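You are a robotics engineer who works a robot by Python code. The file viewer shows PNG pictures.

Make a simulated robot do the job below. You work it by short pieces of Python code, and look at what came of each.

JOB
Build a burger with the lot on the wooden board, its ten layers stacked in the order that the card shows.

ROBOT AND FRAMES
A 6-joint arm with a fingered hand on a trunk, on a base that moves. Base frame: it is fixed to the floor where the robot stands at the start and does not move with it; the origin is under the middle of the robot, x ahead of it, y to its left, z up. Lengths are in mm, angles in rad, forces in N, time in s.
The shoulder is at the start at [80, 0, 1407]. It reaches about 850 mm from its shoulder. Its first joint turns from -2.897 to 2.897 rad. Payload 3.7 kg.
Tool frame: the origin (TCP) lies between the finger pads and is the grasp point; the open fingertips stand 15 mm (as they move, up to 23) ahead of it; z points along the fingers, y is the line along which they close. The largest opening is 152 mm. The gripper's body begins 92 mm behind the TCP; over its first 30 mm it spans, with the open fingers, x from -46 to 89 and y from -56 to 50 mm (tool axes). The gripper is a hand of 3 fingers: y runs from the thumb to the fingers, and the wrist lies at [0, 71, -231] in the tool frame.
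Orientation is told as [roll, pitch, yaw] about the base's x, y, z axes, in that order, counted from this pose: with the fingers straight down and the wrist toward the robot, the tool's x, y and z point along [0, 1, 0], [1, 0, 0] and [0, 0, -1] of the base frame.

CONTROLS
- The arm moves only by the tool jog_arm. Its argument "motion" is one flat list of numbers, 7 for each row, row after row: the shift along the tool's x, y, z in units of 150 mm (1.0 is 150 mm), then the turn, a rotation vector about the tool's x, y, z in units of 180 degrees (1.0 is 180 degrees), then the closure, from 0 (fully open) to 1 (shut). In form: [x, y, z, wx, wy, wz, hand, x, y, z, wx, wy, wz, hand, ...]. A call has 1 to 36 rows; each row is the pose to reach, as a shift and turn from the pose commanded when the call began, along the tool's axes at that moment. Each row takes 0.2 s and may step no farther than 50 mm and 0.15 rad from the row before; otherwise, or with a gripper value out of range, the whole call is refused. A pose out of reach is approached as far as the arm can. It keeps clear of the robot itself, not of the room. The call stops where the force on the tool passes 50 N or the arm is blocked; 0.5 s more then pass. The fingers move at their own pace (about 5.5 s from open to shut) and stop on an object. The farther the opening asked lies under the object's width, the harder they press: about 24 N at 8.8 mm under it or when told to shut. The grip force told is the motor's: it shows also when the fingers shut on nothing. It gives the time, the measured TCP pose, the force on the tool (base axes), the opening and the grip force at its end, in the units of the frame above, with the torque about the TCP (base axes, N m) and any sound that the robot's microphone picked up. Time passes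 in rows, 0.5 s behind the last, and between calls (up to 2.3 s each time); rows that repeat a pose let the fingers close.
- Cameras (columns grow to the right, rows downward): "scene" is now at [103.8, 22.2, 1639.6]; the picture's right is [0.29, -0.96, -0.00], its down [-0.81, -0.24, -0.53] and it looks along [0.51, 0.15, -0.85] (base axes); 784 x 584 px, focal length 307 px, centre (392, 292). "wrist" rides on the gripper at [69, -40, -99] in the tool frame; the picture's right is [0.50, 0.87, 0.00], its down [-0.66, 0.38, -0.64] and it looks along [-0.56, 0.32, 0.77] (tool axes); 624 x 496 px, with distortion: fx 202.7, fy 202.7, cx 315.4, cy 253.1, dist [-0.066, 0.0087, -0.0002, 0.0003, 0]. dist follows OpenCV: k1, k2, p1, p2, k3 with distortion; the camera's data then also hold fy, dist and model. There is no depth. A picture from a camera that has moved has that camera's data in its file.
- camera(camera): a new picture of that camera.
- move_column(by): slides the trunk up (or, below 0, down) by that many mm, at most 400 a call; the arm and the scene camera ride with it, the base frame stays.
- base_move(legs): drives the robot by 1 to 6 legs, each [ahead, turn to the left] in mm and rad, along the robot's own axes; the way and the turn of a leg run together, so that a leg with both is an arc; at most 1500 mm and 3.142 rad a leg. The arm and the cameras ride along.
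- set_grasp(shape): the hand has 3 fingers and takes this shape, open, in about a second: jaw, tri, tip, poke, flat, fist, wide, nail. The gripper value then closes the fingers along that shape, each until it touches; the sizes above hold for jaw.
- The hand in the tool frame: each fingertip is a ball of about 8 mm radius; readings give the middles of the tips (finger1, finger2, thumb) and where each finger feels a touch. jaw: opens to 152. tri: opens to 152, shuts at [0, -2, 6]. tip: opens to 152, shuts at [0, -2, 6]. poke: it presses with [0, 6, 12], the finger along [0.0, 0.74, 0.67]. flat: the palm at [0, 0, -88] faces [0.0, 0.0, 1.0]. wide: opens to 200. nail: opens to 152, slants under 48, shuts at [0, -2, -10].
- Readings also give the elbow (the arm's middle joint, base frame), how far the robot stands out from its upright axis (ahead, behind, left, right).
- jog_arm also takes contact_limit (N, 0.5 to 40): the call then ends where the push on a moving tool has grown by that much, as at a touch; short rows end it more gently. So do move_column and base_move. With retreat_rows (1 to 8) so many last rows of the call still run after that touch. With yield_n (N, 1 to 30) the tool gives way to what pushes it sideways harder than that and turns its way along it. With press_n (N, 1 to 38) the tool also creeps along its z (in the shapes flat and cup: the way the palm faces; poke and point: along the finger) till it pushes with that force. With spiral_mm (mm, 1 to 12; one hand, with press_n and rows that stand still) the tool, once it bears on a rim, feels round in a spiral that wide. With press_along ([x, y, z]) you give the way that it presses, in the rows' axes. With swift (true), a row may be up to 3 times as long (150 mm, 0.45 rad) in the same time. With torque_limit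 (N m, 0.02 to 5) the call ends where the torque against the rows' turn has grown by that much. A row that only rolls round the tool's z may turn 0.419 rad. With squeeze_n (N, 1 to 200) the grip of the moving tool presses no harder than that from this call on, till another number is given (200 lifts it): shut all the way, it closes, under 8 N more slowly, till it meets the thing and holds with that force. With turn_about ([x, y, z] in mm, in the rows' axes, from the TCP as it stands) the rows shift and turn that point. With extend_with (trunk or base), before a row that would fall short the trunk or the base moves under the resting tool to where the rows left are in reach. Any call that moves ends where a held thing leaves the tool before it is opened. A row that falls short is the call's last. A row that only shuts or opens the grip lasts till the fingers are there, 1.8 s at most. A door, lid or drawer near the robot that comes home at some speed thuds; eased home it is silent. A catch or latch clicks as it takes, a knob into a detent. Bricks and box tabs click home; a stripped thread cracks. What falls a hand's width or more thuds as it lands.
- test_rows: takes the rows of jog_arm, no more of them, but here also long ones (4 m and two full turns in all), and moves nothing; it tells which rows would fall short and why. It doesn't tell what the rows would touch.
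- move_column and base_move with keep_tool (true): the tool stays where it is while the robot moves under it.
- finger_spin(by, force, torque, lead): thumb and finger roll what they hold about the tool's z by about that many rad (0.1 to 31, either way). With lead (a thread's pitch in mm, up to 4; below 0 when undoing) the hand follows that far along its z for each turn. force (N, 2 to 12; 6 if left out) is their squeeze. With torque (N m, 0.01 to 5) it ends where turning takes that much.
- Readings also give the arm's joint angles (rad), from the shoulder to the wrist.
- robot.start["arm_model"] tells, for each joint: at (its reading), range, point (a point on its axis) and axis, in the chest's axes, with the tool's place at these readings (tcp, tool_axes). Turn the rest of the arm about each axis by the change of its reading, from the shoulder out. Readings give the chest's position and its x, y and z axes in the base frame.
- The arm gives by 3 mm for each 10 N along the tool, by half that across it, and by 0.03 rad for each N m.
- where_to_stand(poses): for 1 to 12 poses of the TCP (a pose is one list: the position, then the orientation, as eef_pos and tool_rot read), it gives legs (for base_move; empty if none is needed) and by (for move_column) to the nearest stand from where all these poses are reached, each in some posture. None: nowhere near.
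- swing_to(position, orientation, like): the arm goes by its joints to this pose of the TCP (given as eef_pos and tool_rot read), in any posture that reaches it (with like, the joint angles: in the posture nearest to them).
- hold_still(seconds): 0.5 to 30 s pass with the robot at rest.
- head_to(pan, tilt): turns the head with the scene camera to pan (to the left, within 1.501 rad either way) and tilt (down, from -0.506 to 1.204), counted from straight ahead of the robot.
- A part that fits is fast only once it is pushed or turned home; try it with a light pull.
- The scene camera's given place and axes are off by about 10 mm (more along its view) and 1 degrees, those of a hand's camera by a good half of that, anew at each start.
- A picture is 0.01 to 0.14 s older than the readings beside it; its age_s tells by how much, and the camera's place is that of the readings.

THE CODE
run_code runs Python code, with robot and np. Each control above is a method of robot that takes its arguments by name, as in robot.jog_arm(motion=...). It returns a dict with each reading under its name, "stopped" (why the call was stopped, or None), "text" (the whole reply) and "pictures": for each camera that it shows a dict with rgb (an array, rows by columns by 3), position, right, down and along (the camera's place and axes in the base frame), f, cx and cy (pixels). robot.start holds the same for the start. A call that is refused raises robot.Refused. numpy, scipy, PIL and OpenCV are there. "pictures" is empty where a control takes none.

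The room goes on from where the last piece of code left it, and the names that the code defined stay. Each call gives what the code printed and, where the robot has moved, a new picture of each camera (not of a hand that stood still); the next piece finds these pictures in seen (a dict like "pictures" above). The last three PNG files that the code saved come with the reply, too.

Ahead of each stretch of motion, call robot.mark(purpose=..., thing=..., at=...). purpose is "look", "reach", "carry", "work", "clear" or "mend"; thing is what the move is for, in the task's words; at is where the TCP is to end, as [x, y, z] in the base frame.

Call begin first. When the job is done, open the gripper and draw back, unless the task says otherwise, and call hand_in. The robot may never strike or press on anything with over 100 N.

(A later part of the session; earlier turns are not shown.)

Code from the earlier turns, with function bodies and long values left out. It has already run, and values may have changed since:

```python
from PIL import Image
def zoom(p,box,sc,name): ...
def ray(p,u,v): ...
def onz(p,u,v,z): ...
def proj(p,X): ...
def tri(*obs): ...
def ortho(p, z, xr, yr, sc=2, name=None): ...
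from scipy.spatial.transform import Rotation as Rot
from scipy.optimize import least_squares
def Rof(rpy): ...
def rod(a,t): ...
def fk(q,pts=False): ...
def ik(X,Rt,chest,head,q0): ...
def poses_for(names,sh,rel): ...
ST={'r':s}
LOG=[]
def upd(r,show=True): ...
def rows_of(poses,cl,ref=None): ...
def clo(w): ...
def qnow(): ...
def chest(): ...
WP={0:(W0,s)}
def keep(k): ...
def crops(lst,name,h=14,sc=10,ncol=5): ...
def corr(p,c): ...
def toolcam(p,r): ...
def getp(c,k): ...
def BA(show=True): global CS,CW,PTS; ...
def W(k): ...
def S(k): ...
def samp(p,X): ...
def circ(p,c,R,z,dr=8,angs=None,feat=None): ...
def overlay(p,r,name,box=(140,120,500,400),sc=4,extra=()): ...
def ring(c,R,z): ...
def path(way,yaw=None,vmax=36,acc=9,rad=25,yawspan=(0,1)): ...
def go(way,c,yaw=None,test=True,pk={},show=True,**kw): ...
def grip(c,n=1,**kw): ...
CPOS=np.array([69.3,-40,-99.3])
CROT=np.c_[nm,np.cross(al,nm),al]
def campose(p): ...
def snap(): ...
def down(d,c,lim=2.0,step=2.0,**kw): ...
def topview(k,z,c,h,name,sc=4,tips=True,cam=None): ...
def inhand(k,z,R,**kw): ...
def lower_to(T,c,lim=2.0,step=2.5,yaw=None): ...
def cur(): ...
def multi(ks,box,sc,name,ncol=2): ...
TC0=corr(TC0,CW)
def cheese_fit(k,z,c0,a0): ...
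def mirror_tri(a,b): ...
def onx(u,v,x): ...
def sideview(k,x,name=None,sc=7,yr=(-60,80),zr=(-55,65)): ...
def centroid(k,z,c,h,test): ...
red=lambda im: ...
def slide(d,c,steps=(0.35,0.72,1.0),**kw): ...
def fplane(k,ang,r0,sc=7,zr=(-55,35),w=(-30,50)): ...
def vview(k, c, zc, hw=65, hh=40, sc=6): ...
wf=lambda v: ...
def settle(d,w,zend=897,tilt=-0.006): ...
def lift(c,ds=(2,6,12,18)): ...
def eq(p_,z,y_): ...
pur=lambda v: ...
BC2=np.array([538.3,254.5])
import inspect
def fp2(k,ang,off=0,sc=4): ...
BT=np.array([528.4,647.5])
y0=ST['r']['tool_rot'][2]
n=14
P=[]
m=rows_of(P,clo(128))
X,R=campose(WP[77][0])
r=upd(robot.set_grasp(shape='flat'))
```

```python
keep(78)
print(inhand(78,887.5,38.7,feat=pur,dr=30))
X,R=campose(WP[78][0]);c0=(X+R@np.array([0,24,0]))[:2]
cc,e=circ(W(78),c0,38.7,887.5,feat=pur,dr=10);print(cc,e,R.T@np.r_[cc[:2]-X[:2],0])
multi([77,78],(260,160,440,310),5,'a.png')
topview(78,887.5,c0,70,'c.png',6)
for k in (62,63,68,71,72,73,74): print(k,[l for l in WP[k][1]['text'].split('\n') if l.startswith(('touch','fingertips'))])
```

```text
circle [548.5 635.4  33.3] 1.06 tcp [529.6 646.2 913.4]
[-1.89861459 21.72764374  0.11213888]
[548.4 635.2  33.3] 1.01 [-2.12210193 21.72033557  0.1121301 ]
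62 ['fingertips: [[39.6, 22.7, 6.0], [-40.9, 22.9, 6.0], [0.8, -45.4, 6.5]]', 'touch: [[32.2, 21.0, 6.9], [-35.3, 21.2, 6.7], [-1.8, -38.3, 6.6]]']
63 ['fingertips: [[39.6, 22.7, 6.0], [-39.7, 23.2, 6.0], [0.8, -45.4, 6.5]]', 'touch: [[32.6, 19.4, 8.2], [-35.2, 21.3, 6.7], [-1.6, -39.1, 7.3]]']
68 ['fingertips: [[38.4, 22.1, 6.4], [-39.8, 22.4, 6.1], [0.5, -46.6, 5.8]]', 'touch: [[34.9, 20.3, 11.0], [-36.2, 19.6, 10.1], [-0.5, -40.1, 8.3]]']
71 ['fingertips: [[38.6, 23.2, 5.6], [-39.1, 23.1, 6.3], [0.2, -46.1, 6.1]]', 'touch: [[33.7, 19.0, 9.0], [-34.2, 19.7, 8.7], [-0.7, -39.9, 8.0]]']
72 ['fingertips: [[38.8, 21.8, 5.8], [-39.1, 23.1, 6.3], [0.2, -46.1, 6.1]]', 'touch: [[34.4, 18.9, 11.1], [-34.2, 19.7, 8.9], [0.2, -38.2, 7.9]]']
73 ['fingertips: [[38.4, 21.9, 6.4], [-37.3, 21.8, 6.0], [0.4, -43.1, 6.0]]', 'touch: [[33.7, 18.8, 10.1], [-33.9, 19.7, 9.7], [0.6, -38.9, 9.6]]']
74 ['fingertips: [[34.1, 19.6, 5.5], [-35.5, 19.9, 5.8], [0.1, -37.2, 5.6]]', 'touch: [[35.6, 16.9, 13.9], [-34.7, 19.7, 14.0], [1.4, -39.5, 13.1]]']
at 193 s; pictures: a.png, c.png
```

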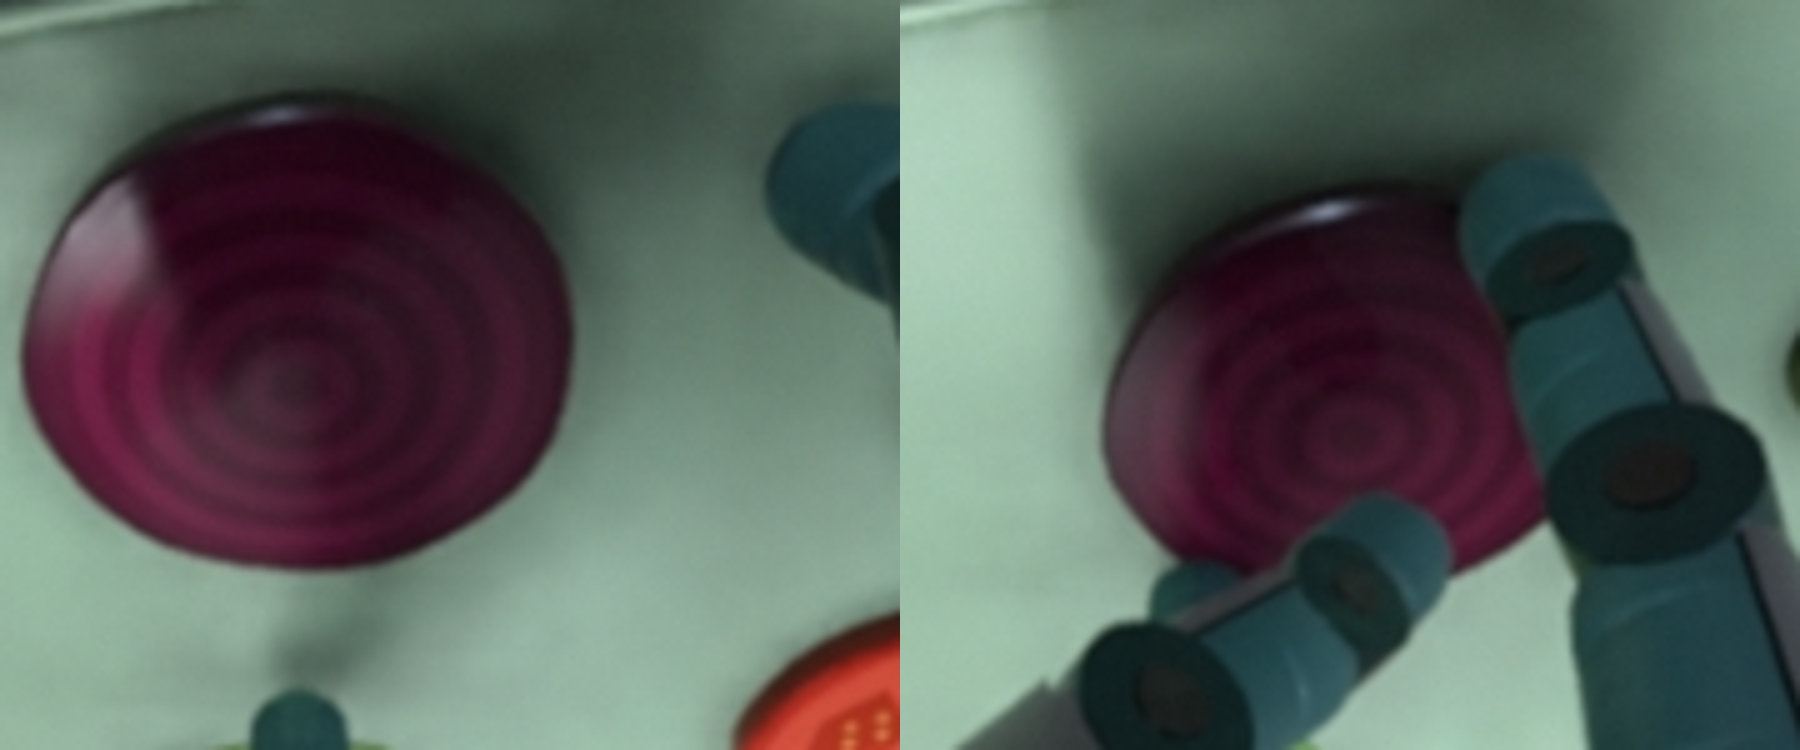

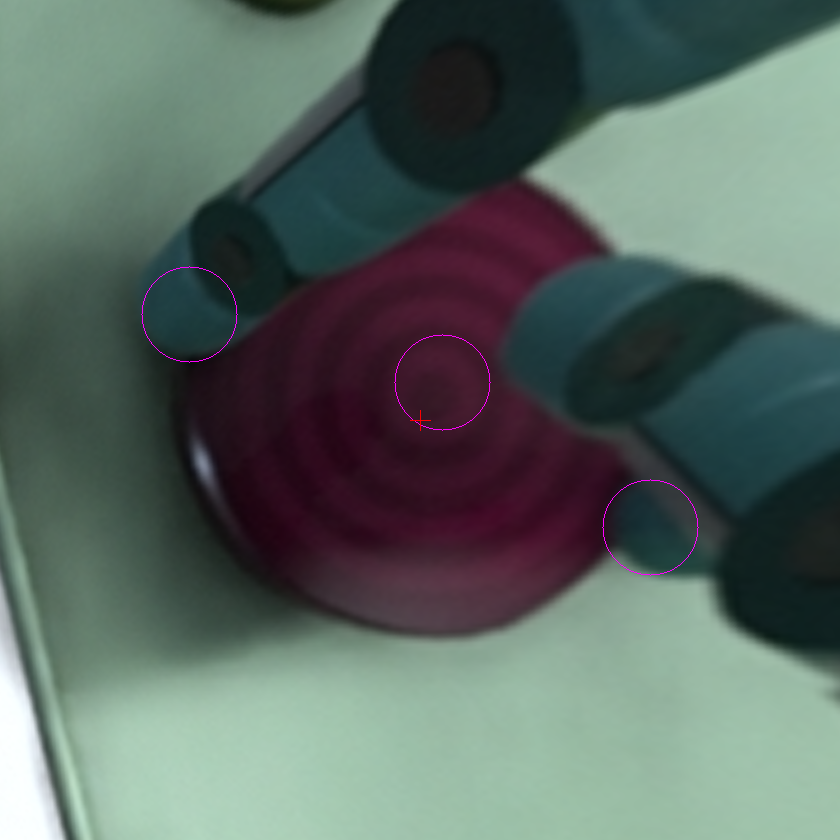

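```python
robot.mark(purpose='reach',thing='beetroot',at=[529,648,909.5])
m=[]
for d in (2.5,5,7): m+=[0,0,d/150,0,0,0,0]
r=upd(robot.jog_arm(motion=m));print(cur()[0])
```

```text
{'t': 193.7, 'stopped': None, 'eef_pos': [532.1, 651.9, 916.5], 'tool_rot': [0.016, -0.021, -0.441], 'ft_force': [-5.3, -5.0, 33.8], 'torque': [-0.04, -0.83, -0.42], 'width': 0.0, 'grip_force': 0.0, 'fingertips': [[32.5, 19.0, 17.8], [-38.7, 22.1, 17.5], [0.0, 35.0, -10.3]], 'joint angles': [0.515, 0.895, 0.0, 0.513, 0.642, -1.632, 1.215], 'chest position': [196.9, 149.4, 1406.4]}
   ['touch: [[35.7, 25.4, 25.6], [-40.0, 25.8, 23.9], -]', "joints allow a turn about the tool's z of: [1.571, 0.0]"]
[531.31410666 651.25852778 915.82220937]
at 194 s; pictures: scene, wrist
```

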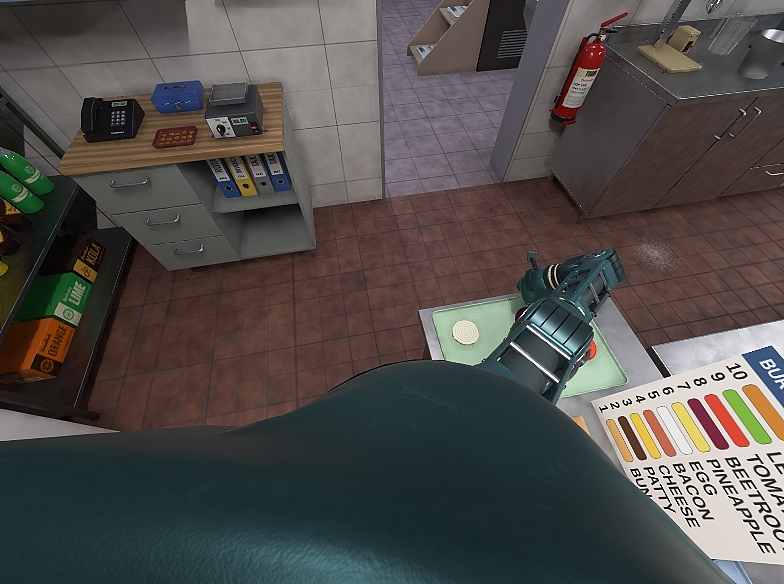

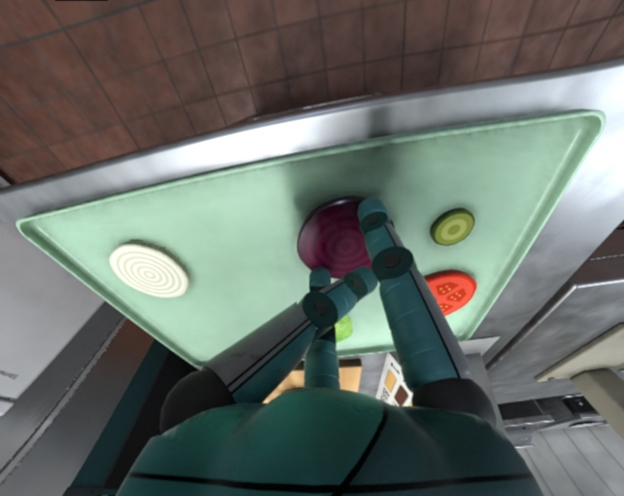

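```python
keep(79)
robot.mark(purpose='mend',thing='beetroot',at=[529,647,924])
m=[]
for d in (6,14,21,25): m+=[0,0,-d/150,0,0,0,0]
r=upd(robot.jog_arm(motion=m));print(cur()[0])
import ast,re
def tch(r):
    l=[l for l in r['text'].split('\n') if l.startswith('touch')]
    if not l: return None
    s=re.sub(r'-(?=[,\]])','None',l[0][6:].strip());return ast.literal_eval(s)
ER=[np.array([np.cos(a),np.sin(a),0]) for a in np.radians([30,150,-90])];ES=[np.array([-e[1],e[0],0]) for e in ER]
def tl(r):
    t=tch(r) or [None]*3;o='%.1f %s w%.0f g%.1f z%.1f F%.1f'%(r['t'],r['shape'],r['width'],r['grip_force'],r['eef_pos'][2],r['ft_force'][2])
    for i in range(3):
        mm=np.array(r['fingertips'][i]);o+=' | r%.1f z%.1f'%(mm@ER[i],mm[2])
        if t[i] is not None: d=np.array(t[i])-mm;o+=' (%.1f %.1f %.1f)'%(d@ER[i],d@ES[i],d[2])
    return o
for r_ in LOG:
    if tch(r_) and r_['t']>35: print(tl(r_))
```

```text
{'t': 195.0, 'stopped': None, 'eef_pos': [529.1, 650.2, 923.8], 'tool_rot': [-0.007, 0.003, -0.429], 'ft_force': [0.1, 0.9, 0.2], 'torque': [0.04, 0.0, 0.02], 'width': 147.8, 'grip_force': 0.1, 'fingertips': [[8.8, 4.8, 12.3], [-15.8, 9.6, 16.0], [0.0, 35.0, -10.3]], 'joint angles': [0.518, 0.848, 0.0, 0.658, 0.661, -1.738, 1.274], 'chest position': [201.1, 156.5, 1405.7]}
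   ["joints allow a turn about the tool's z of: [1.571, -0.175]"]
[528.72359131 648.46335727 923.61118995]
56.5 jaw w66 g2.2 z899.9 F2.4 | r37.9 z5.7 (-1.4 -0.9 9.6) | r38.3 z4.9 | r41.7 z6.7 (2.8 0.5 8.5)
59.3 jaw w45 g3.9 z898.5 F2.0 | r25.8 z3.9 | r26.0 z5.1 | r29.0 z4.6 (2.3 0.2 9.4)
60.9 jaw w31 g4.1 z898.7 F1.6 | r19.3 z3.4 | r18.7 z3.5 | r21.8 z4.6 (1.4 -0.4 9.3)
75.6 jaw w42 g3.5 z898.6 F3.8 | r23.9 z4.0 | r24.4 z3.6 | r27.8 z5.4 (2.5 0.6 8.5)
77.0 jaw w24 g7.4 z895.6 F0.8 | r13.2 z3.1 | r12.2 z2.7 | r15.7 z4.1 (0.4 1.1 9.2)
95.0 jaw w61 g4.2 z898.9 F2.5 | r36.9 z4.4 (-3.2 -1.1 6.2) | r32.9 z5.7 | r39.4 z5.3 (-4.1 1.3 5.1)
103.4 nail w76 g0.1 z899.6 F6.1 | r45.4 z6.0 (2.0 0.6 9.3) | r46.4 z5.6 (-0.0 -0.4 9.9) | r45.6 z6.7
104.7 nail w76 g0.0 z899.7 F8.3 | r45.4 z6.0 (0.4 -4.4 9.3) | r46.7 z7.0 | r45.6 z6.7 (4.4 4.4 8.9)
105.5 nail w70 g4.1 z899.2 F3.2 | r37.4 z3.8 (-4.4 -3.7 6.5) | r37.5 z4.9 | r41.1 z4.8 (0.1 3.8 8.7)
106.4 nail w70 g4.6 z898.7 F4.4 | r37.1 z3.9 (-3.2 -1.7 5.3) | r36.2 z4.2 | r40.5 z4.5 (1.1 3.9 6.8)
109.3 nail w72 g0.0 z899.9 F1.0 | r45.0 z6.1 (-0.7 -5.2 9.5) | r45.0 z6.6 | r45.2 z5.9
110.4 nail w70 g2.2 z898.9 F2.3 | r42.2 z4.5 (-2.4 -4.2 10.0) | r41.4 z5.8 (0.1 2.2 9.2) | r40.4 z4.6 (4.1 1.8 9.1)
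111.0 nail w70 g2.6 z898.6 F1.7 | r41.0 z4.8 | r41.7 z5.2 | r42.1 z5.4 (1.5 4.5 8.3)
115.3 nail w62 g0.1 z896.6 F1.0 | r39.3 z0.2 | r39.7 z-0.1 | r38.9 z-0.2 (-2.9 1.8 7.1)
116.5 nail w63 g0.1 z893.9 F2.5 | r39.3 z0.2 (-2.4 -2.9 8.7) | r39.7 z-0.1 | r39.5 z0.4 (-3.4 3.1 4.8)
117.8 nail w57 g6.2 z893.2 F1.6 | r35.4 z-2.5 (-2.6 -5.3 7.0) | r28.7 z-6.3 | r38.4 z-1.8 (-1.2 3.9 8.6)
119.1 nail w57 g6.2 z903.8 F0.6 | r35.4 z-2.5 (-2.7 -6.2 8.4) | r28.7 z-6.3 | r38.4 z-1.8 (-1.9 3.6 7.2)
123.8 nail w55 g5.9 z959.3 F-0.4 | r37.0 z-4.5 (-3.8 -3.7 9.3) | r28.7 z-6.3 | r38.4 z-1.8 (-2.4 4.0 7.5)
126.1 nail w55 g5.7 z940.9 F0.1 | r37.0 z-4.5 (-3.5 -4.2 9.3) | r28.7 z-6.3 | r38.4 z-1.8 (-2.4 3.2 7.6)
132.8 nail w105 g0.0 z899.6 F0.2 | r59.9 z5.6 | r60.1 z5.8 (3.3 4.7 10.0) | r59.4 z6.1
134.6 nail w86 g4.3 z899.3 F2.7 | r50.5 z5.7 (-3.5 -0.5 4.4) | r50.8 z5.8 (-2.6 1.9 4.4) | r52.5 z6.0 (-8.3 1.0 1.0)
135.8 nail w84 g4.1 z918.1 F-0.8 | r49.7 z6.1 (-6.4 0.8 1.1) | r50.6 z5.7 (-6.1 -1.7 1.7) | r51.4 z5.6 (-7.5 1.3 1.8)
140.1 nail w83 g3.5 z961.4 F-0.9 | r48.5 z6.0 (-6.9 0.7 1.3) | r49.5 z5.3 (-6.2 -0.9 1.9) | r50.1 z6.1 (-6.7 2.3 1.9)
141.7 nail w83 g4.0 z952.3 F0.8 | r48.5 z6.0 (-6.1 0.2 1.1) | r49.5 z5.3 (-6.5 -0.9 1.5) | r50.1 z6.1 (-5.5 1.4 1.7)
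149.2 nail w73 g3.8 z901.6 F-0.4 | r45.6 z6.0 (-7.3 2.2 0.9) | r46.9 z6.0 (-5.7 -1.3 0.7) | r45.4 z6.5 (-7.1 -2.6 0.1)
153.7 nail w74 g3.9 z974.5 F0.2 | r45.6 z6.0 (-7.7 0.6 2.2) | r46.0 z6.0 (-4.8 -0.6 0.7) | r45.4 z6.5 (-6.3 -2.4 0.8)
155.6 nail w73 g4.0 z964.6 F0.7 | r45.6 z6.0 (-6.7 1.2 1.4) | r46.0 z6.0 (-5.2 -0.8 1.8) | r44.3 z5.7 (-6.6 -2.1 0.9)
176.8 jaw w75 g4.4 z898.6 F2.8 | r44.3 z6.4 (-3.9 0.2 4.6) | r45.7 z6.1 (-4.5 0.6 4.0) | r46.6 z5.8 (-6.5 -1.0 2.5)
182.0 jaw w75 g2.6 z900.3 F1.1 | r45.0 z5.6 (-6.3 -1.2 3.4) | r45.4 z6.3 (-5.9 0.5 2.4) | r46.1 z6.1 (-6.2 -0.9 1.9)
182.9 jaw w75 g2.6 z901.7 F0.2 | r44.5 z5.8 (-5.3 -0.3 5.3) | r45.4 z6.3 (-5.9 0.5 2.6) | r46.1 z6.1 (-7.9 0.0 1.8)
184.1 jaw w72 g2.7 z901.5 F6.9 | r44.2 z6.4 (-5.4 0.7 3.3) | r43.2 z6.0 (-3.4 0.0 3.0) | r43.1 z6.0 (-3.5 -0.5 3.9)
185.4 jaw w72 g5.1 z901.5 F6.5 | r44.2 z6.4 (-5.6 -0.3 3.7) | r43.2 z6.0 (-4.0 0.1 3.7) | r43.1 z6.0 (-4.2 0.2 3.6)
187.0 jaw w64 g6.0 z905.4 F4.9 | r39.3 z5.5 (-0.1 -3.1 8.4) | r40.7 z5.8 (-0.8 -0.2 8.2) | r37.2 z5.6 (2.3 1.3 7.5)
192.6 flat w0 g0.1 z912.7 F14.2 | r48.6 z17.2 (-2.8 3.1 3.8) | r48.4 z18.6 (-3.9 -2.4 3.0) | r-31.4 z-8.7
193.7 flat w0 g0.0 z916.5 F33.8 | r37.6 z17.8 (6.0 3.9 7.8) | r44.6 z17.5 (3.0 -2.6 6.4) | r-35.0 z-10.3
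at 195 s; pictures: scene, wrist
```

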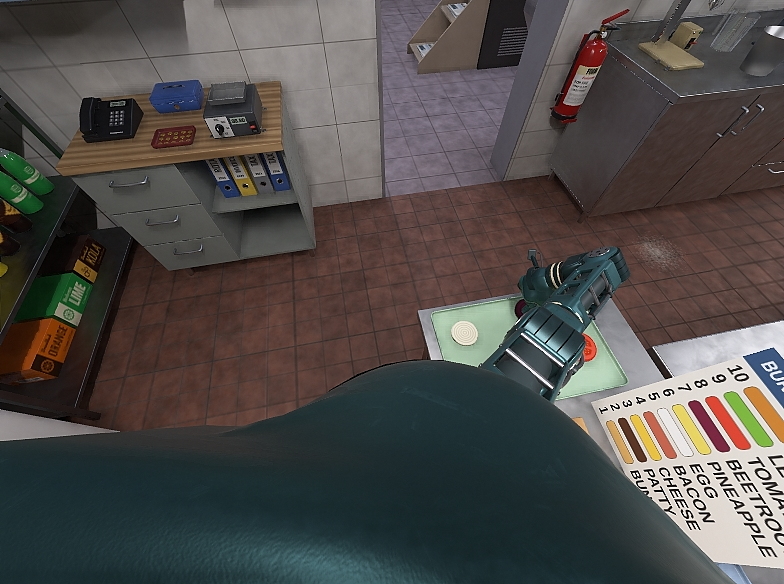

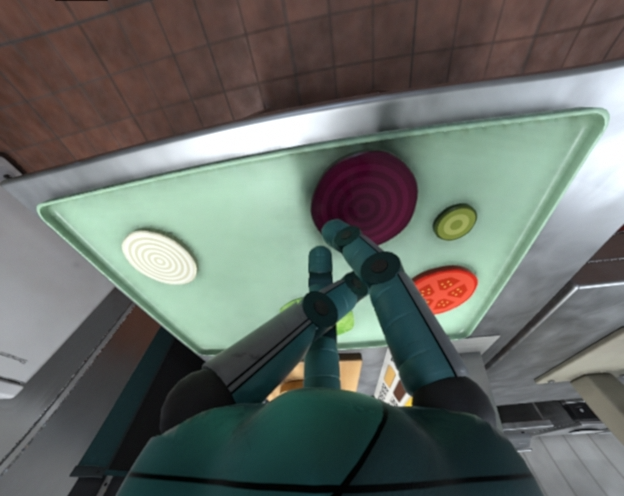

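```python
keep(80)
Image.fromarray(WP[80][0]['rgb']).crop((260,80,560,330)).resize((1200,1000),Image.BICUBIC).save('a.png')
topview(80,887.5,(575,650),110,'c.png',4)
print(onz(W(80),(364,200),887.5))
c0=onz(W(80),(364,200),887.5)[:2]
print(circ(W(80),c0,38.7,887.5,feat=pur,dr=10))
```

```text
Traceback (most recent call last):
  File "code102", line 4, in <module>
    print(onz(W(80),(364,200),887.5))
          ~~~^^^^^^^^^^^^^^^^^^^^^^^
TypeError: onz() missing 1 required positional argument: 'z'
at 195 s; pictures: a.png, c.png
```

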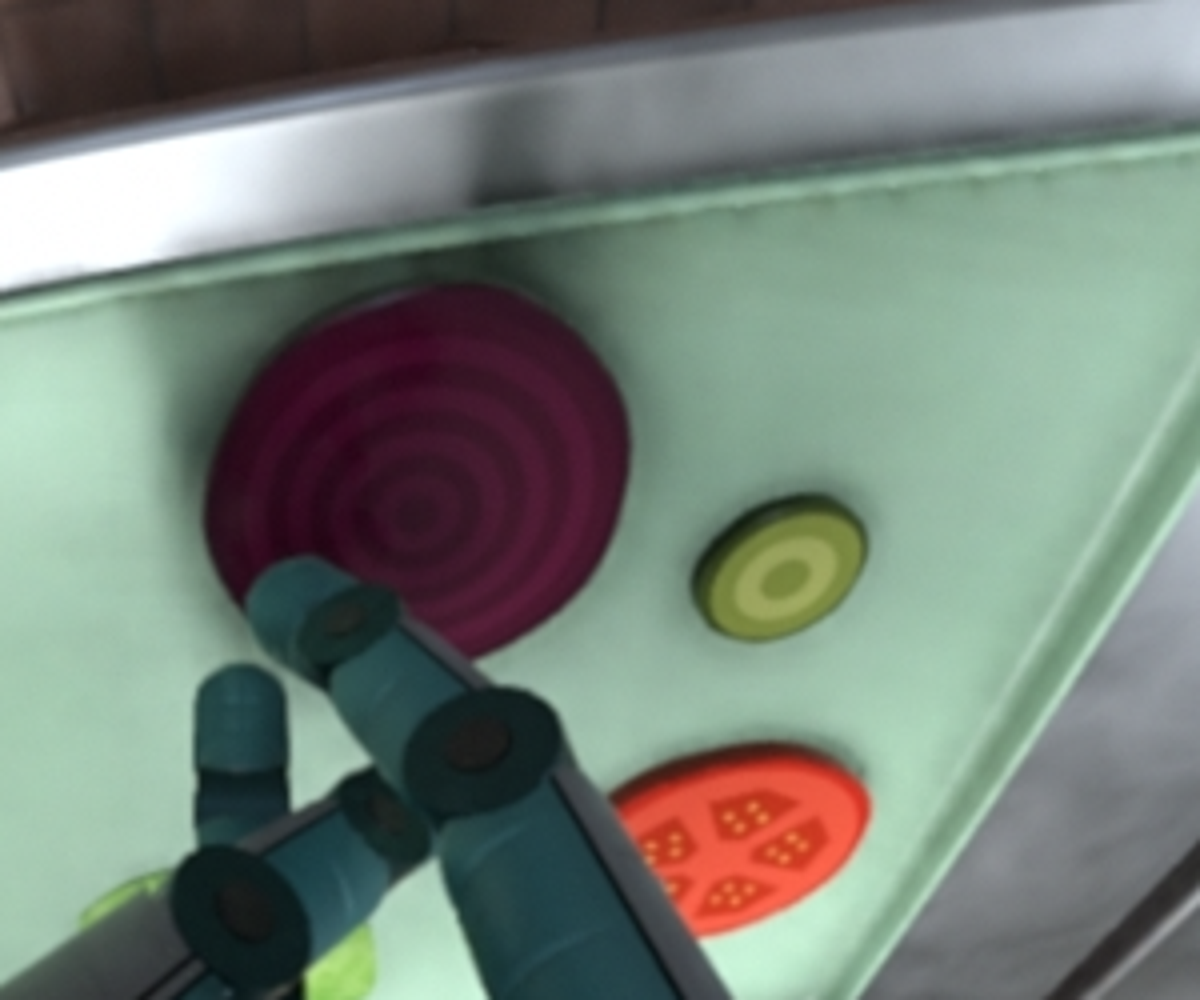

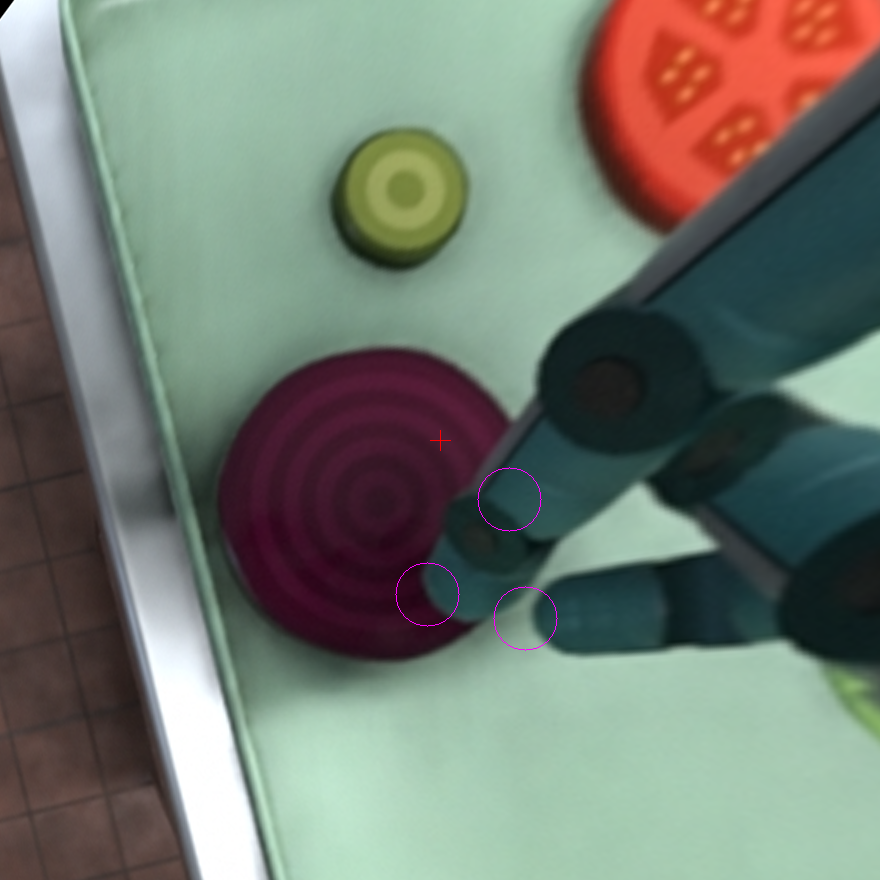

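```python
cc,e=circ(W(80),(559.5,665.5),38.7,887.5,feat=pur,dr=6,angs=np.r_[np.arange(-55,60,3),np.arange(165,205,3)]);print(cc,e)
print(circ(W(80),(559.5,665.5),38.7,887.5,feat=pur,dr=6,angs=np.arange(-55,205,3)))
def Rl(yaw,th,side=120):
    a=yaw+np.radians(side);ax=np.array([-np.sin(a),np.cos(a),0])
    return Rot.from_rotvec(ax*th).as_matrix()@Rof([0,0,yaw])
print(Rl(0,0.35)@np.array([0,0,-1.]),[ (Rl(0,0.35)@(46*e)).round(1) for e in ER])
for side in (120,-120):
  for nm,X_ in (('beet',[555,645,905]),('tom',[660,550,905]),('board',[525,260,985]),('boardhi',[525,260,1015])):
    for th in (0.35,):
        o=[]
        for yw in np.arange(-3.6,-0.3,0.2):
            q,e=ik(np.array(X_,float),Rl(yw,th,side),*chest(),np.array([0.47,0.48,1.3,0.39,-1.23,2.5]))
            if e<1e-3:o.append(round(float(yw),1))
        print(side,nm,th,o)
```

```text
[559.6 665.4  38.5] 0.25
(array([559.7, 665.5,  38.5]), 0.26)
[-0.1714489   0.29695821  0.93937271] [array([23.7, 38.6, -7.9]), array([ 21.6, -37.4,  15.8]), array([-45.3,  -1.2,  -7.9])]
120 beet 0.35 [-2.2, -2.0, -1.8]
120 tom 0.35 [-2.4, -2.2]
120 board 0.35 [-2.8, -2.6, -2.4]
120 boardhi 0.35 []
-120 beet 0.35 [-2.0, -1.8, -1.6, -1.4, -1.2, -1.0, -0.8, -0.6, -0.4]
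-120 tom 0.35 [-2.2, -2.0, -1.8, -1.6, -1.4, -1.2, -1.0, -0.8, -0.6, -0.4]
-120 board 0.35 [-2.8, -2.6, -2.4, -2.2, -2.0, -1.8, -1.6]
-120 boardhi 0.35 [-2.8, -2.6, -2.4, -2.2, -2.0, -1.8]
at 195 s; pictures: none, as the robot has not moved
```

```python
print({k:v for k,v in TC0.items() if k!='rgb'}); print(CPOS,CROT)
def tcam(k):
    p=dict(W(k));X,R=campose(WP[k][0])
    p['position']=R.T@(p['position']-X)
    for a in('right','down','along'):p[a]=R.T@p[a]
    return p
print({k:v for k,v in tcam(71).items() if k!='rgb'})
for k,z in((71,7.7),(72,9),(73,8.6),(74,12.5)):
    p0=dict(TC0);p0['rgb']=WP[k][0]['rgb']
    T=np.array(tch(WP[k][1]));o=least_squares(lambda x:np.linalg.norm(T[:,:2]-x[:2],axis=1)-x[2],[0,0,39]).x
    print(k,o.round(1),circ(p0,(0,0),38,z,feat=pur,dr=6),circ(tcam(k),(0,0),38,z,feat=pur,dr=6),circ(tcam(k),(0,0),38,z+5.5,feat=pur,dr=6))
```

```text
{'position': array([  73.42684102,  -45.07747448, -101.20651515]), 'right': array([0.49354984, 0.86970905, 0.00383765]), 'down': array([-0.6653795 ,  0.38042935, -0.64229559]), 'along': array([-0.56007024,  0.31445139,  0.76644742]), 'f': 202.7, 'cx': 315.4, 'cy': 253.1, 'fy': 202.7, 'dist': array([-0.066 ,  0.0087, -0.0002,  0.0003,  0.    ]), 'model': 'radial', 'age_s': 0.023}
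[ 69.3 -40.  -99.3] [[ 0.5        -0.66341395 -0.5566704 ]
 [ 0.8660254   0.38302222  0.3213938 ]
 [ 0.         -0.64278761  0.76604444]]
{'position': array([  73.42674798,  -45.07759984, -101.20637627]), 'right': array([0.49350473, 0.86971247, 0.00381199]), 'down': array([-0.66534083,  0.38046221, -0.64226007]), 'along': array([-0.56005772,  0.31445211,  0.76641012]), 'f': 202.7, 'cx': 315.4, 'cy': 253.1, 'fy': 202.7, 'dist': array([-0.066 ,  0.0087, -0.0002,  0.0003,  0.    ]), 'model': 'radial', 'age_s': 0.025}
71 [-0.5 -0.5 39.4] (array([ 3.6, -1.9, 36.8]), 0.4) (array([ 3.6, -1.9, 36.8]), 0.4) (array([ 0.1,  0.2, 38.6]), 0.38)
72 [-0.1  0.8 39. ] (array([ 3. , -1.9, 37.1]), 0.46) (array([ 3. , -1.9, 37.1]), 0.46) (array([-0.5,  0.2, 38.9]), 0.46)
73 [-0.4 -0.  38.9] (array([ 4.2, -2.2, 36.6]), 0.43) (array([ 4.2, -2.2, 36.6]), 0.43) (array([ 0.7, -0.1, 38.4]), 0.48)
74 [-0.3  0.1 39.6] (array([ 3.7, -3. , 36.5]), 0.44) (array([ 3.7, -3. , 36.5]), 0.46) (array([ 0.3, -1. , 38.3]), 0.52)
at 195 s; pictures: none, as the robot has not moved
```

```python
def WT(k):
    p=dict(W(k));X,R=campose(WP[k][0]);p['position']=p['position']+R@np.array([0,0,-5.5]);return p
print(circ(WT(80),(559.5,665.5),38.7,893,feat=pur,dr=6,angs=np.arange(-55,205,3)))
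from scipy.spatial.transform import Slerp
def cur2():
    if ST.get('pt')!=id(ST['r']): snap()
    Rm=Rot.from_matrix([ST['pose'][1],Rof(ST['r']['tool_rot'])]).mean().as_matrix()
    return 0.6*ST['pose'][0]+0.4*np.array(ST['r']['eef_pos']),Rm
TH=0.35;Bv=np.array([-0.866,-0.5,0]);Uv=np.array([-0.5,0.866,0])
def RL(yaw): return Rl(yaw,TH,-120)
def tcp_for(c,z,yaw,b=29.7,u=-0.5):
    o=RL(yaw)@(b*Bv+u*Uv+[0,0,15]);return np.r_[np.array(c[:2])-o[:2],z]
def path2(way,Rt,vmax=36,acc=9,rad=25,span=(0,1),nmin=1):
    X0,Rc=cur2();pts=[X0]+[np.array(w,float) for w in way];D=[pts[0]]
    for i in range(1,len(pts)-1):
        a,b,c=pts[i-1:i+2];la,lc=np.linalg.norm(b-a),np.linalg.norm(c-b)
        ra=min(rad,la*(0.6 if i==1 else 0.5));rc=min(rad,lc*(0.6 if i==len(pts)-2 else 0.5))
        p0=b+(a-b)*ra/la;p2=b+(c-b)*rc/lc
        D+=[(1-t)**2*p0+2*t*(1-t)*b+t*t*p2 for t in np.linspace(0,1,12)]
    D.append(pts[-1]);D=np.array(D);sl=np.r_[0,np.cumsum(np.linalg.norm(np.diff(D,axis=0),axis=1))];L=sl[-1]
    sp=Slerp([0,1],Rot.from_matrix([Rc,Rt]));dy=Rot.from_matrix(Rc.T@Rt).magnitude();n=nmin
    while True:
        v=np.minimum(vmax,acc*np.minimum(np.arange(1,n+1),np.arange(n,0,-1)))
        if v.sum()>=L and dy*v.max()/v.sum()/(span[1]-span[0])<0.14:break
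        n+=1
    u=np.cumsum(v)/v.sum()
    return [(np.array([np.interp(t*L,sl,D[:,k]) for k in range(3)]),sp(float(np.clip((t-span[0])/(span[1]-span[0]),0,1))).as_matrix()) for t in u]
def go2(way,Rt,c,pk={},dry=False,**kw):
    m=rows_of(path2(way,Rt,**pk),c,ref=cur2());tt=robot.test_rows(motion=m)['text']
    if dry: print(len(m)//7,tt);return
    if not tt.startswith('every'): raise RuntimeError(tt)
    r=upd(robot.jog_arm(motion=m,**kw));print('  at',cur2()[0].round(1));return r
BT=np.array([559.6,665.5]);YW=-1.8
T=tcp_for(BT,921,YW);print(T,[(T+RL(YW)@(49.5*e+[0,0,6])).round(0) for e in ER])
P=[(T,RL(YW)),(T-[0,0,13],RL(YW)),(T+[0,-10,40],RL(YW)),(np.r_[570,480,1015],RL(-2.0)),(tcp_for(BC2,1015,-2.3),RL(-2.3)),(tcp_for(BC2,985,-2.3),RL(-2.3))]
print(robot.test_rows(motion=rows_of(P,0,ref=cur2()))['text'])
```

```text
(array([559.7, 665.5,  38.5]), 0.26)
[575.86415958 649.57736296 921.        ] [array([611., 616., 932.]), array([531., 633., 907.]), array([590., 695., 907.])]
every row is in reach
fingertips at the last pose, as now bent (base frame): [[549.0, 220.0, 977.0], [529.0, 232.0, 967.0], [520.0, 212.0, 1002.0]]
at 195 s; pictures: scene, wrist
```

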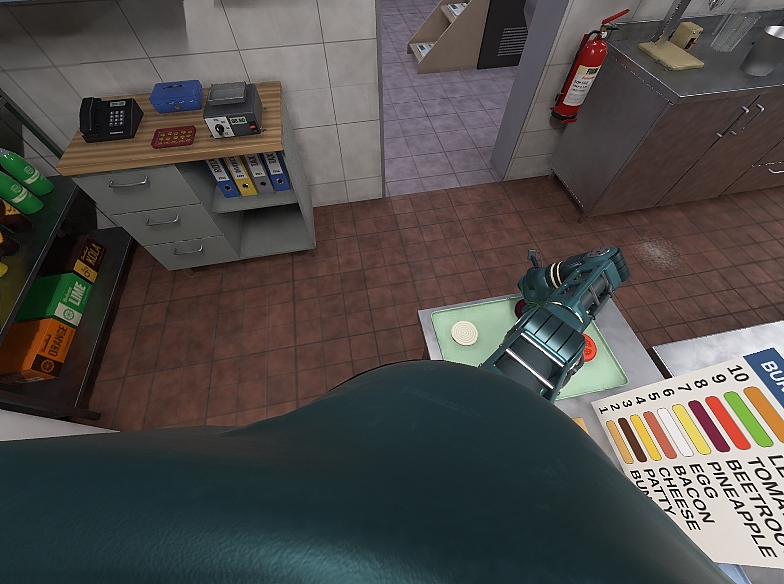

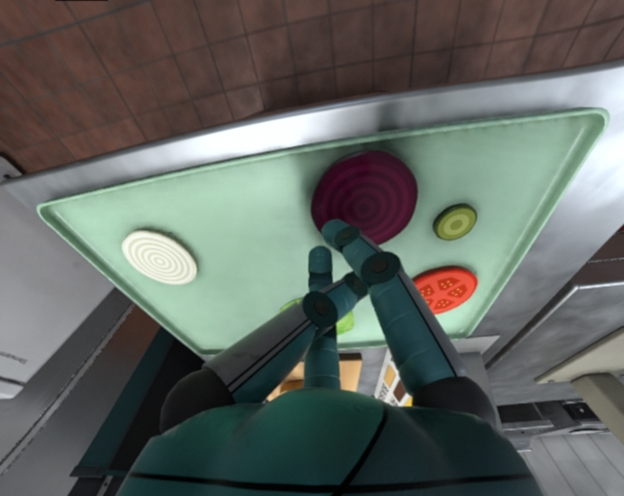

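```python
robot.mark(purpose='mend',thing='beetroot',at=[float(v) for v in tcp_for(BT,912,YW)])
upd(robot.set_grasp(shape='jaw'))
go2([[552,649,932],T],RL(YW),clo(84),pk=dict(vmax=6,acc=3,nmin=12))
```

```text
{'t': 195.9, 'stopped': None, 'eef_pos': [529.0, 650.2, 923.7], 'tool_rot': [-0.007, 0.003, -0.431], 'ft_force': [-0.6, 0.0, -0.4], 'torque': [0.04, 0.01, 0.03], 'width': 148.9, 'grip_force': 0.1, 'fingertips': [[69.4, 41.1, 8.1], [-71.3, 40.7, 7.0], [0.0, -80.1, 9.0]], 'joint angles': [0.518, 0.848, 0.0, 0.658, 0.661, -1.737, 1.274], 'chest position': [201.0, 156.7, 1405.8]}
{'t': 198.8, 'stopped': None, 'eef_pos': [576.2, 651.0, 922.2], 'tool_rot': [0.31, -0.166, -1.823], 'ft_force': [1.0, -0.2, -0.1], 'torque': [-0.01, 0.04, -0.03], 'width': 84.3, 'grip_force': 0.1, 'fingertips': [[44.3, 24.6, 6.3], [-42.0, 24.9, 5.8], [0.5, -50.9, 5.9]], 'joint angles': [0.358, 0.616, 0.0, 1.094, -0.047, -1.115, 2.663], 'chest position': [201.0, 156.7, 1405.8]}
   ["joints allow a turn about the tool's z of: [0.175, -1.047]"]
  at [575.4 650.4 922.4]
at 199 s; pictures: scene, wrist
```

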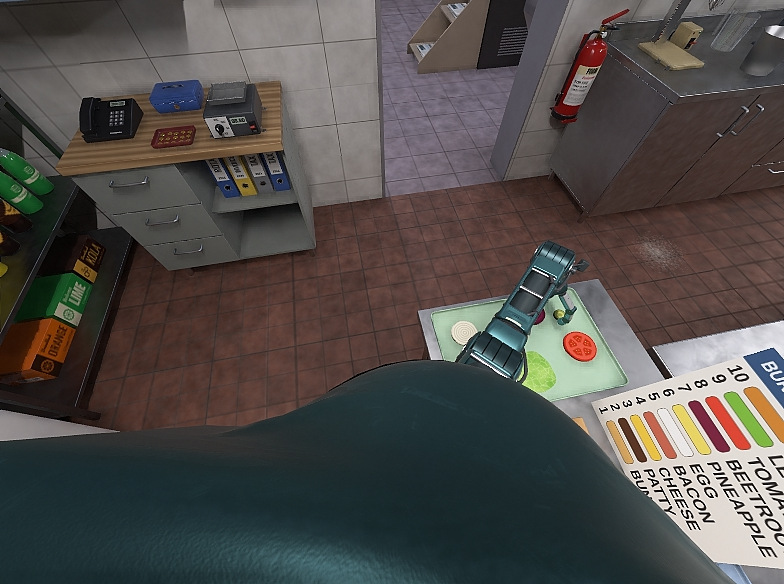

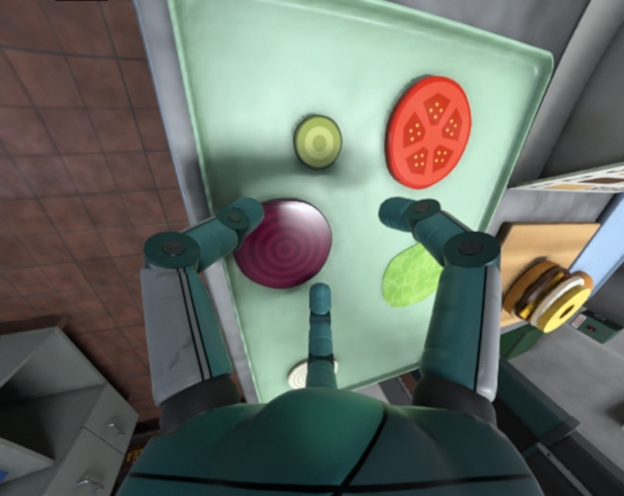

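```python
keep(81)
def pinch_off(k,c0,R,z,feat,b=29.7,u=-0.5,angs=None,dr=6):
    X,Rt=campose(WP[k][0]);c,e=circ(WT(k),c0,R,z,feat=feat,dr=dr,angs=angs)
    p=X+Rt@(b*Bv+u*Uv+[0,0,15]);d=c[:2]-p[:2];bw=(Rt@Bv)[:2];bw/=np.linalg.norm(bw)
    print('circle',c,e,'tcp',X.round(1),'d',d.round(1),'b,u',round(d@bw,1),round(d@(Rt@Uv)[:2],1),'slope of pinch line',round((Rt@Uv)[2],3));return d
d=pinch_off(81,BT,38.6,893,pur)
topview(81,893,BT,70,'c.png',6,cam=WT(81))
print(circ(WT(81),(668.5,569.5),40,893,dr=6))
```

```text
circle [559.4 665.8  39.3] 0.28 tcp [574.9 649.9 922.6] d [ 0.7 -0. ] b,u -0.6 -0.5 slope of pinch line -0.003
(array([667.9, 571.7,  41.4]), 0.72)
at 199 s; pictures: c.png
```

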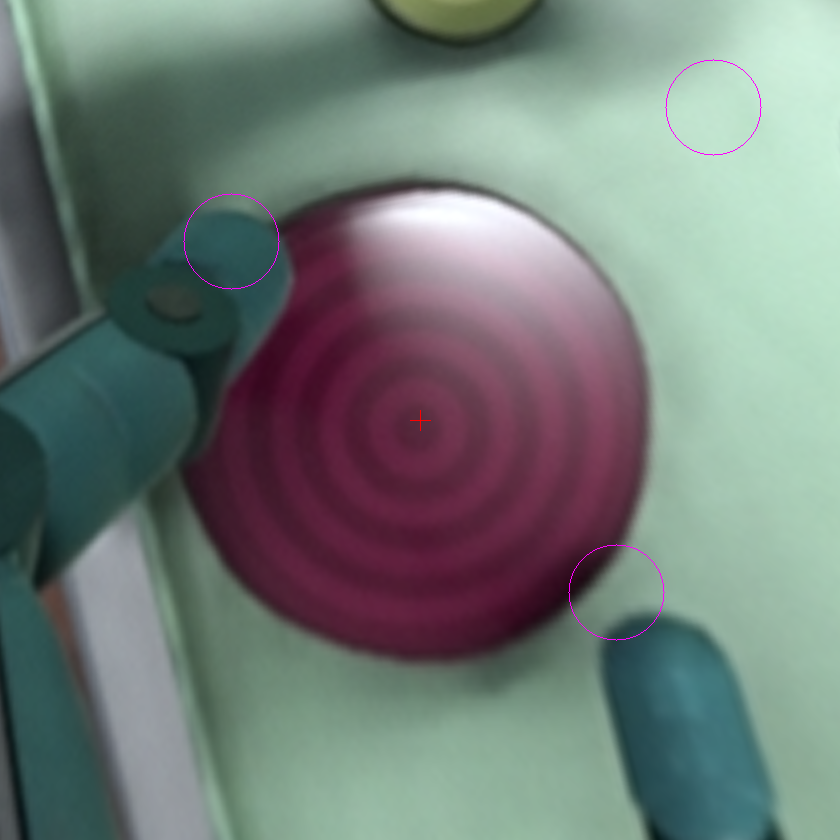

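```python
def rel(ds,c,**kw):
    X,R=cur2()
    r=upd(robot.jog_arm(motion=rows_of([(X+np.array(d,float),R) for d in ds],c,ref=(X,R)),**kw));print('  at',cur2()[0].round(1));print('  ',tl(r));return r
def wt(r=None):
    r=r or ST['r'];X,R=cur2()
    for m_,t in zip(r['fingertips'],tch(r) or [None]*3):
        print('   mid',(X+R@np.array(m_)).round(1),'touch',None if t is None else (X+R@np.array(t)).round(1))
robot.mark(purpose='reach',thing='beetroot',at=[576,650,912])
rel([[0.5,0,-z] for z in (4,8,10.5,12,13.3,14.5)],clo(84),contact_limit=1.5);wt()
```

```text
{'t': 200.3, 'stopped': "stopped in row 5: the force on the tool changed by as much as was asked; the commanded pose now lies on the row's line, as far along as the tool got", 'eef_pos': [577.0, 650.8, 911.5], 'tool_rot': [0.31, -0.166, -1.822], 'ft_force': [-0.3, -0.1, 1.8], 'torque': [0.08, 0.0, 0.0], 'width': 83.9, 'grip_force': 0.1, 'fingertips': [[44.3, 24.6, 6.3], [-42.0, 24.9, 5.8], [-0.1, -50.4, 6.1]], 'joint angles': [0.36, 0.616, 0.0, 1.056, -0.045, -1.075, 2.66], 'chest position': [200.9, 156.6, 1405.8]}
   ['touch: [-, [-42.1, 19.7, 11.0], [-3.7, -47.0, 10.2]]', "joints allow a turn about the tool's z of: [0.175, -1.047]", "stopped in row 5: the force on the tool changed by as much as was asked; the commanded pose now lies on the row's line, as far along as the tool got"]
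  at [576.3 650.  912.1]
   200.3 jaw w84 g0.1 z911.5 F1.8 | r50.7 z6.3 | r48.8 z5.8 (-2.5 4.6 5.2) | r50.4 z6.1 (-3.4 -3.6 4.1)
   mid [613.3 616.8 923.5] touch None
   mid [532.4 632.8 898.1] touch [534.9 636.6 892.4]
   mid [590.  696.8 897.9] touch [586.9 693.3 893.6]
at 200 s; pictures: scene, wrist
```

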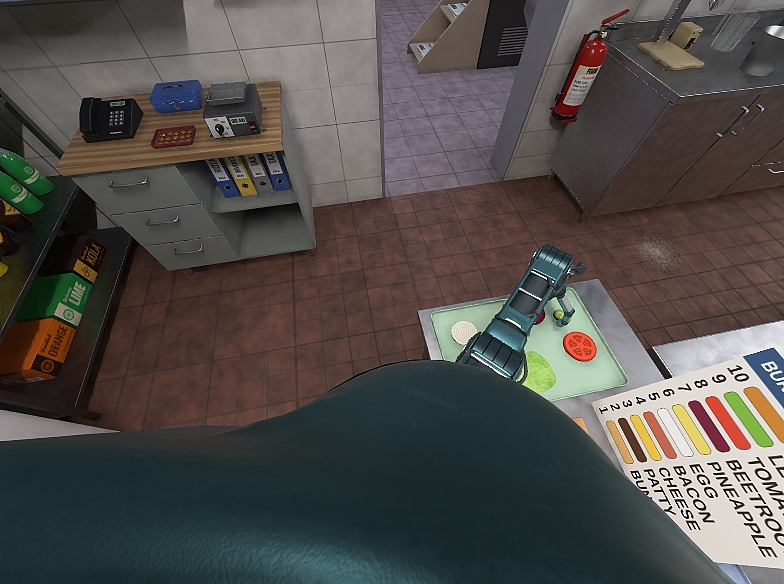

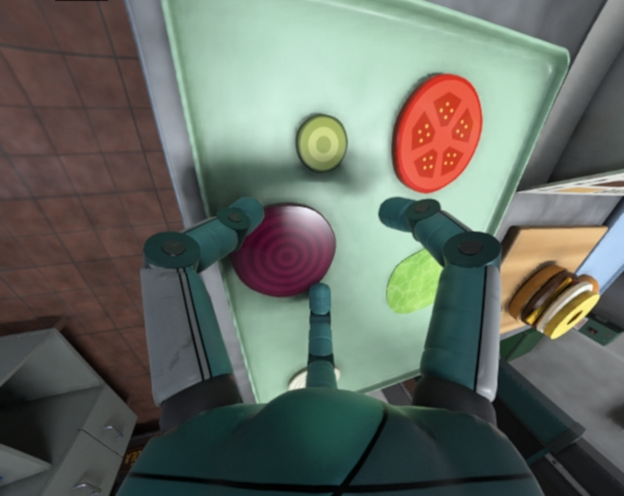

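```python
keep(82)
r=grip(clo(62),2,squeeze_n=6);print(tl(r));print(cur2()[0]);wt()
```

```text
{'t': 201.3, 'stopped': None, 'eef_pos': [576.1, 649.8, 913.0], 'tool_rot': [0.31, -0.166, -1.822], 'ft_force': [-0.8, 0.0, 3.0], 'torque': [0.0, 0.05, -0.02], 'width': 72.6, 'grip_force': 5.5, 'fingertips': [[30.6, 18.5, 3.7], [-39.8, 23.6, 6.0], [0.0, -46.1, 5.8]], 'joint angles': [0.361, 0.614, 0.0, 1.063, -0.044, -1.082, 2.658], 'chest position': [201.8, 154.7, 1406.7]}
   ['mean force: [-0.25, 0.17, 1.72]', 'touch: [-, [-41.9, 19.1, 14.7], [-4.6, -48.5, 13.9]]', "joints allow a turn about the tool's z of: [0.175, -1.047]"]
201.3 jaw w73 g5.5 z913.0 F3.0 | r35.8 z3.7 | r46.3 z6.0 (-0.4 4.9 8.7) | r46.1 z5.8 (2.4 -4.6 8.1)
[575.32994194 649.23709854 912.54481002]
   mid [600.4 625.  921.3] touch None
   mid [533.8 632.8 898.9] touch [535.2 635.5 889.3]
   mid [588.1 692.  899.5] touch [586.5 693.3 890.1]
at 201 s; pictures: scene, wrist
```

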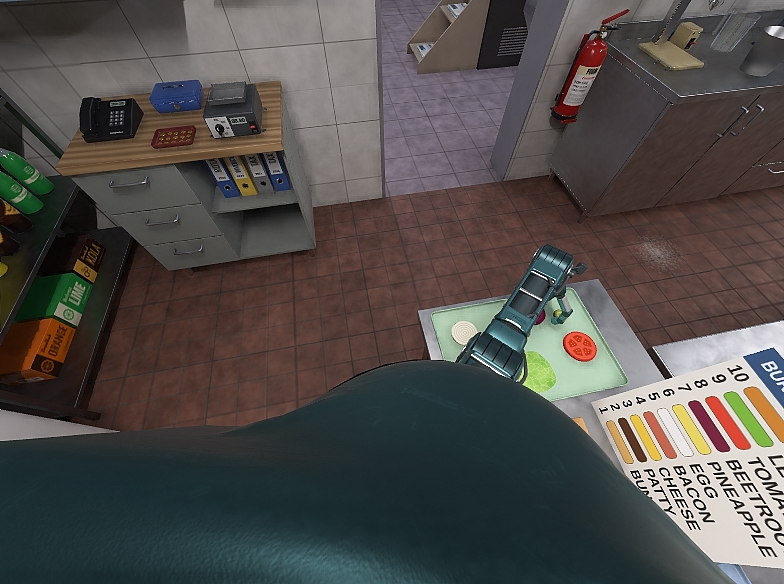

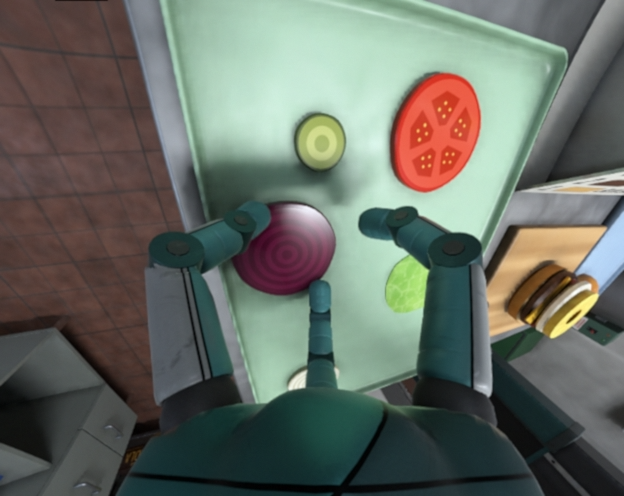

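```python
keep(83);pinch_off(83,BT,38.6,893,pur,b=28.3,u=-2.2)
robot.mark(purpose='carry',thing='beetroot',at=[float(v) for v in tcp_for(BC2,989,-2.3)])
rel([[0,0,2],[0,0,5],[0,-1,10],[1,-4,17]],clo(62));wt()
```

```text
circle [560.  665.7  39. ] 0.5 tcp [574.8 648.9 912.2] d [-0.6  0.5] b,u 0.8 0.1 slope of pinch line -0.005
{'t': 202.4, 'stopped': None, 'eef_pos': [577.5, 645.5, 928.5], 'tool_rot': [0.312, -0.166, -1.823], 'ft_force': [-0.3, 0.0, -0.2], 'torque': [-0.01, -0.01, 0.0], 'width': 72.3, 'grip_force': 6.7, 'fingertips': [[30.6, 18.5, 3.7], [-39.8, 23.6, 6.0], [0.0, -46.1, 5.8]], 'joint angles': [0.365, 0.602, 0.0, 1.145, -0.042, -1.15, 2.651], 'chest position': [202.3, 155.0, 1406.7]}
   ['touch: [-, [-41.2, 19.5, 15.5], [-3.6, -49.2, 14.1]]', "joints allow a turn about the tool's z of: [0.175, -1.222]"]
  at [576.2 645.1 928.5]
   202.4 jaw w72 g6.7 z928.5 F-0.2 | r35.8 z3.7 | r46.3 z6.0 (-0.8 4.3 9.5) | r46.1 z5.8 (3.1 -3.6 8.3)
   mid [601.2 620.8 937.3] touch None
   mid [534.8 628.6 914.7] touch [536.9 630.6 904.7]
   mid [589.  687.8 915.4] touch [588.5 689.5 906. ]
at 202 s; pictures: scene, wrist
```

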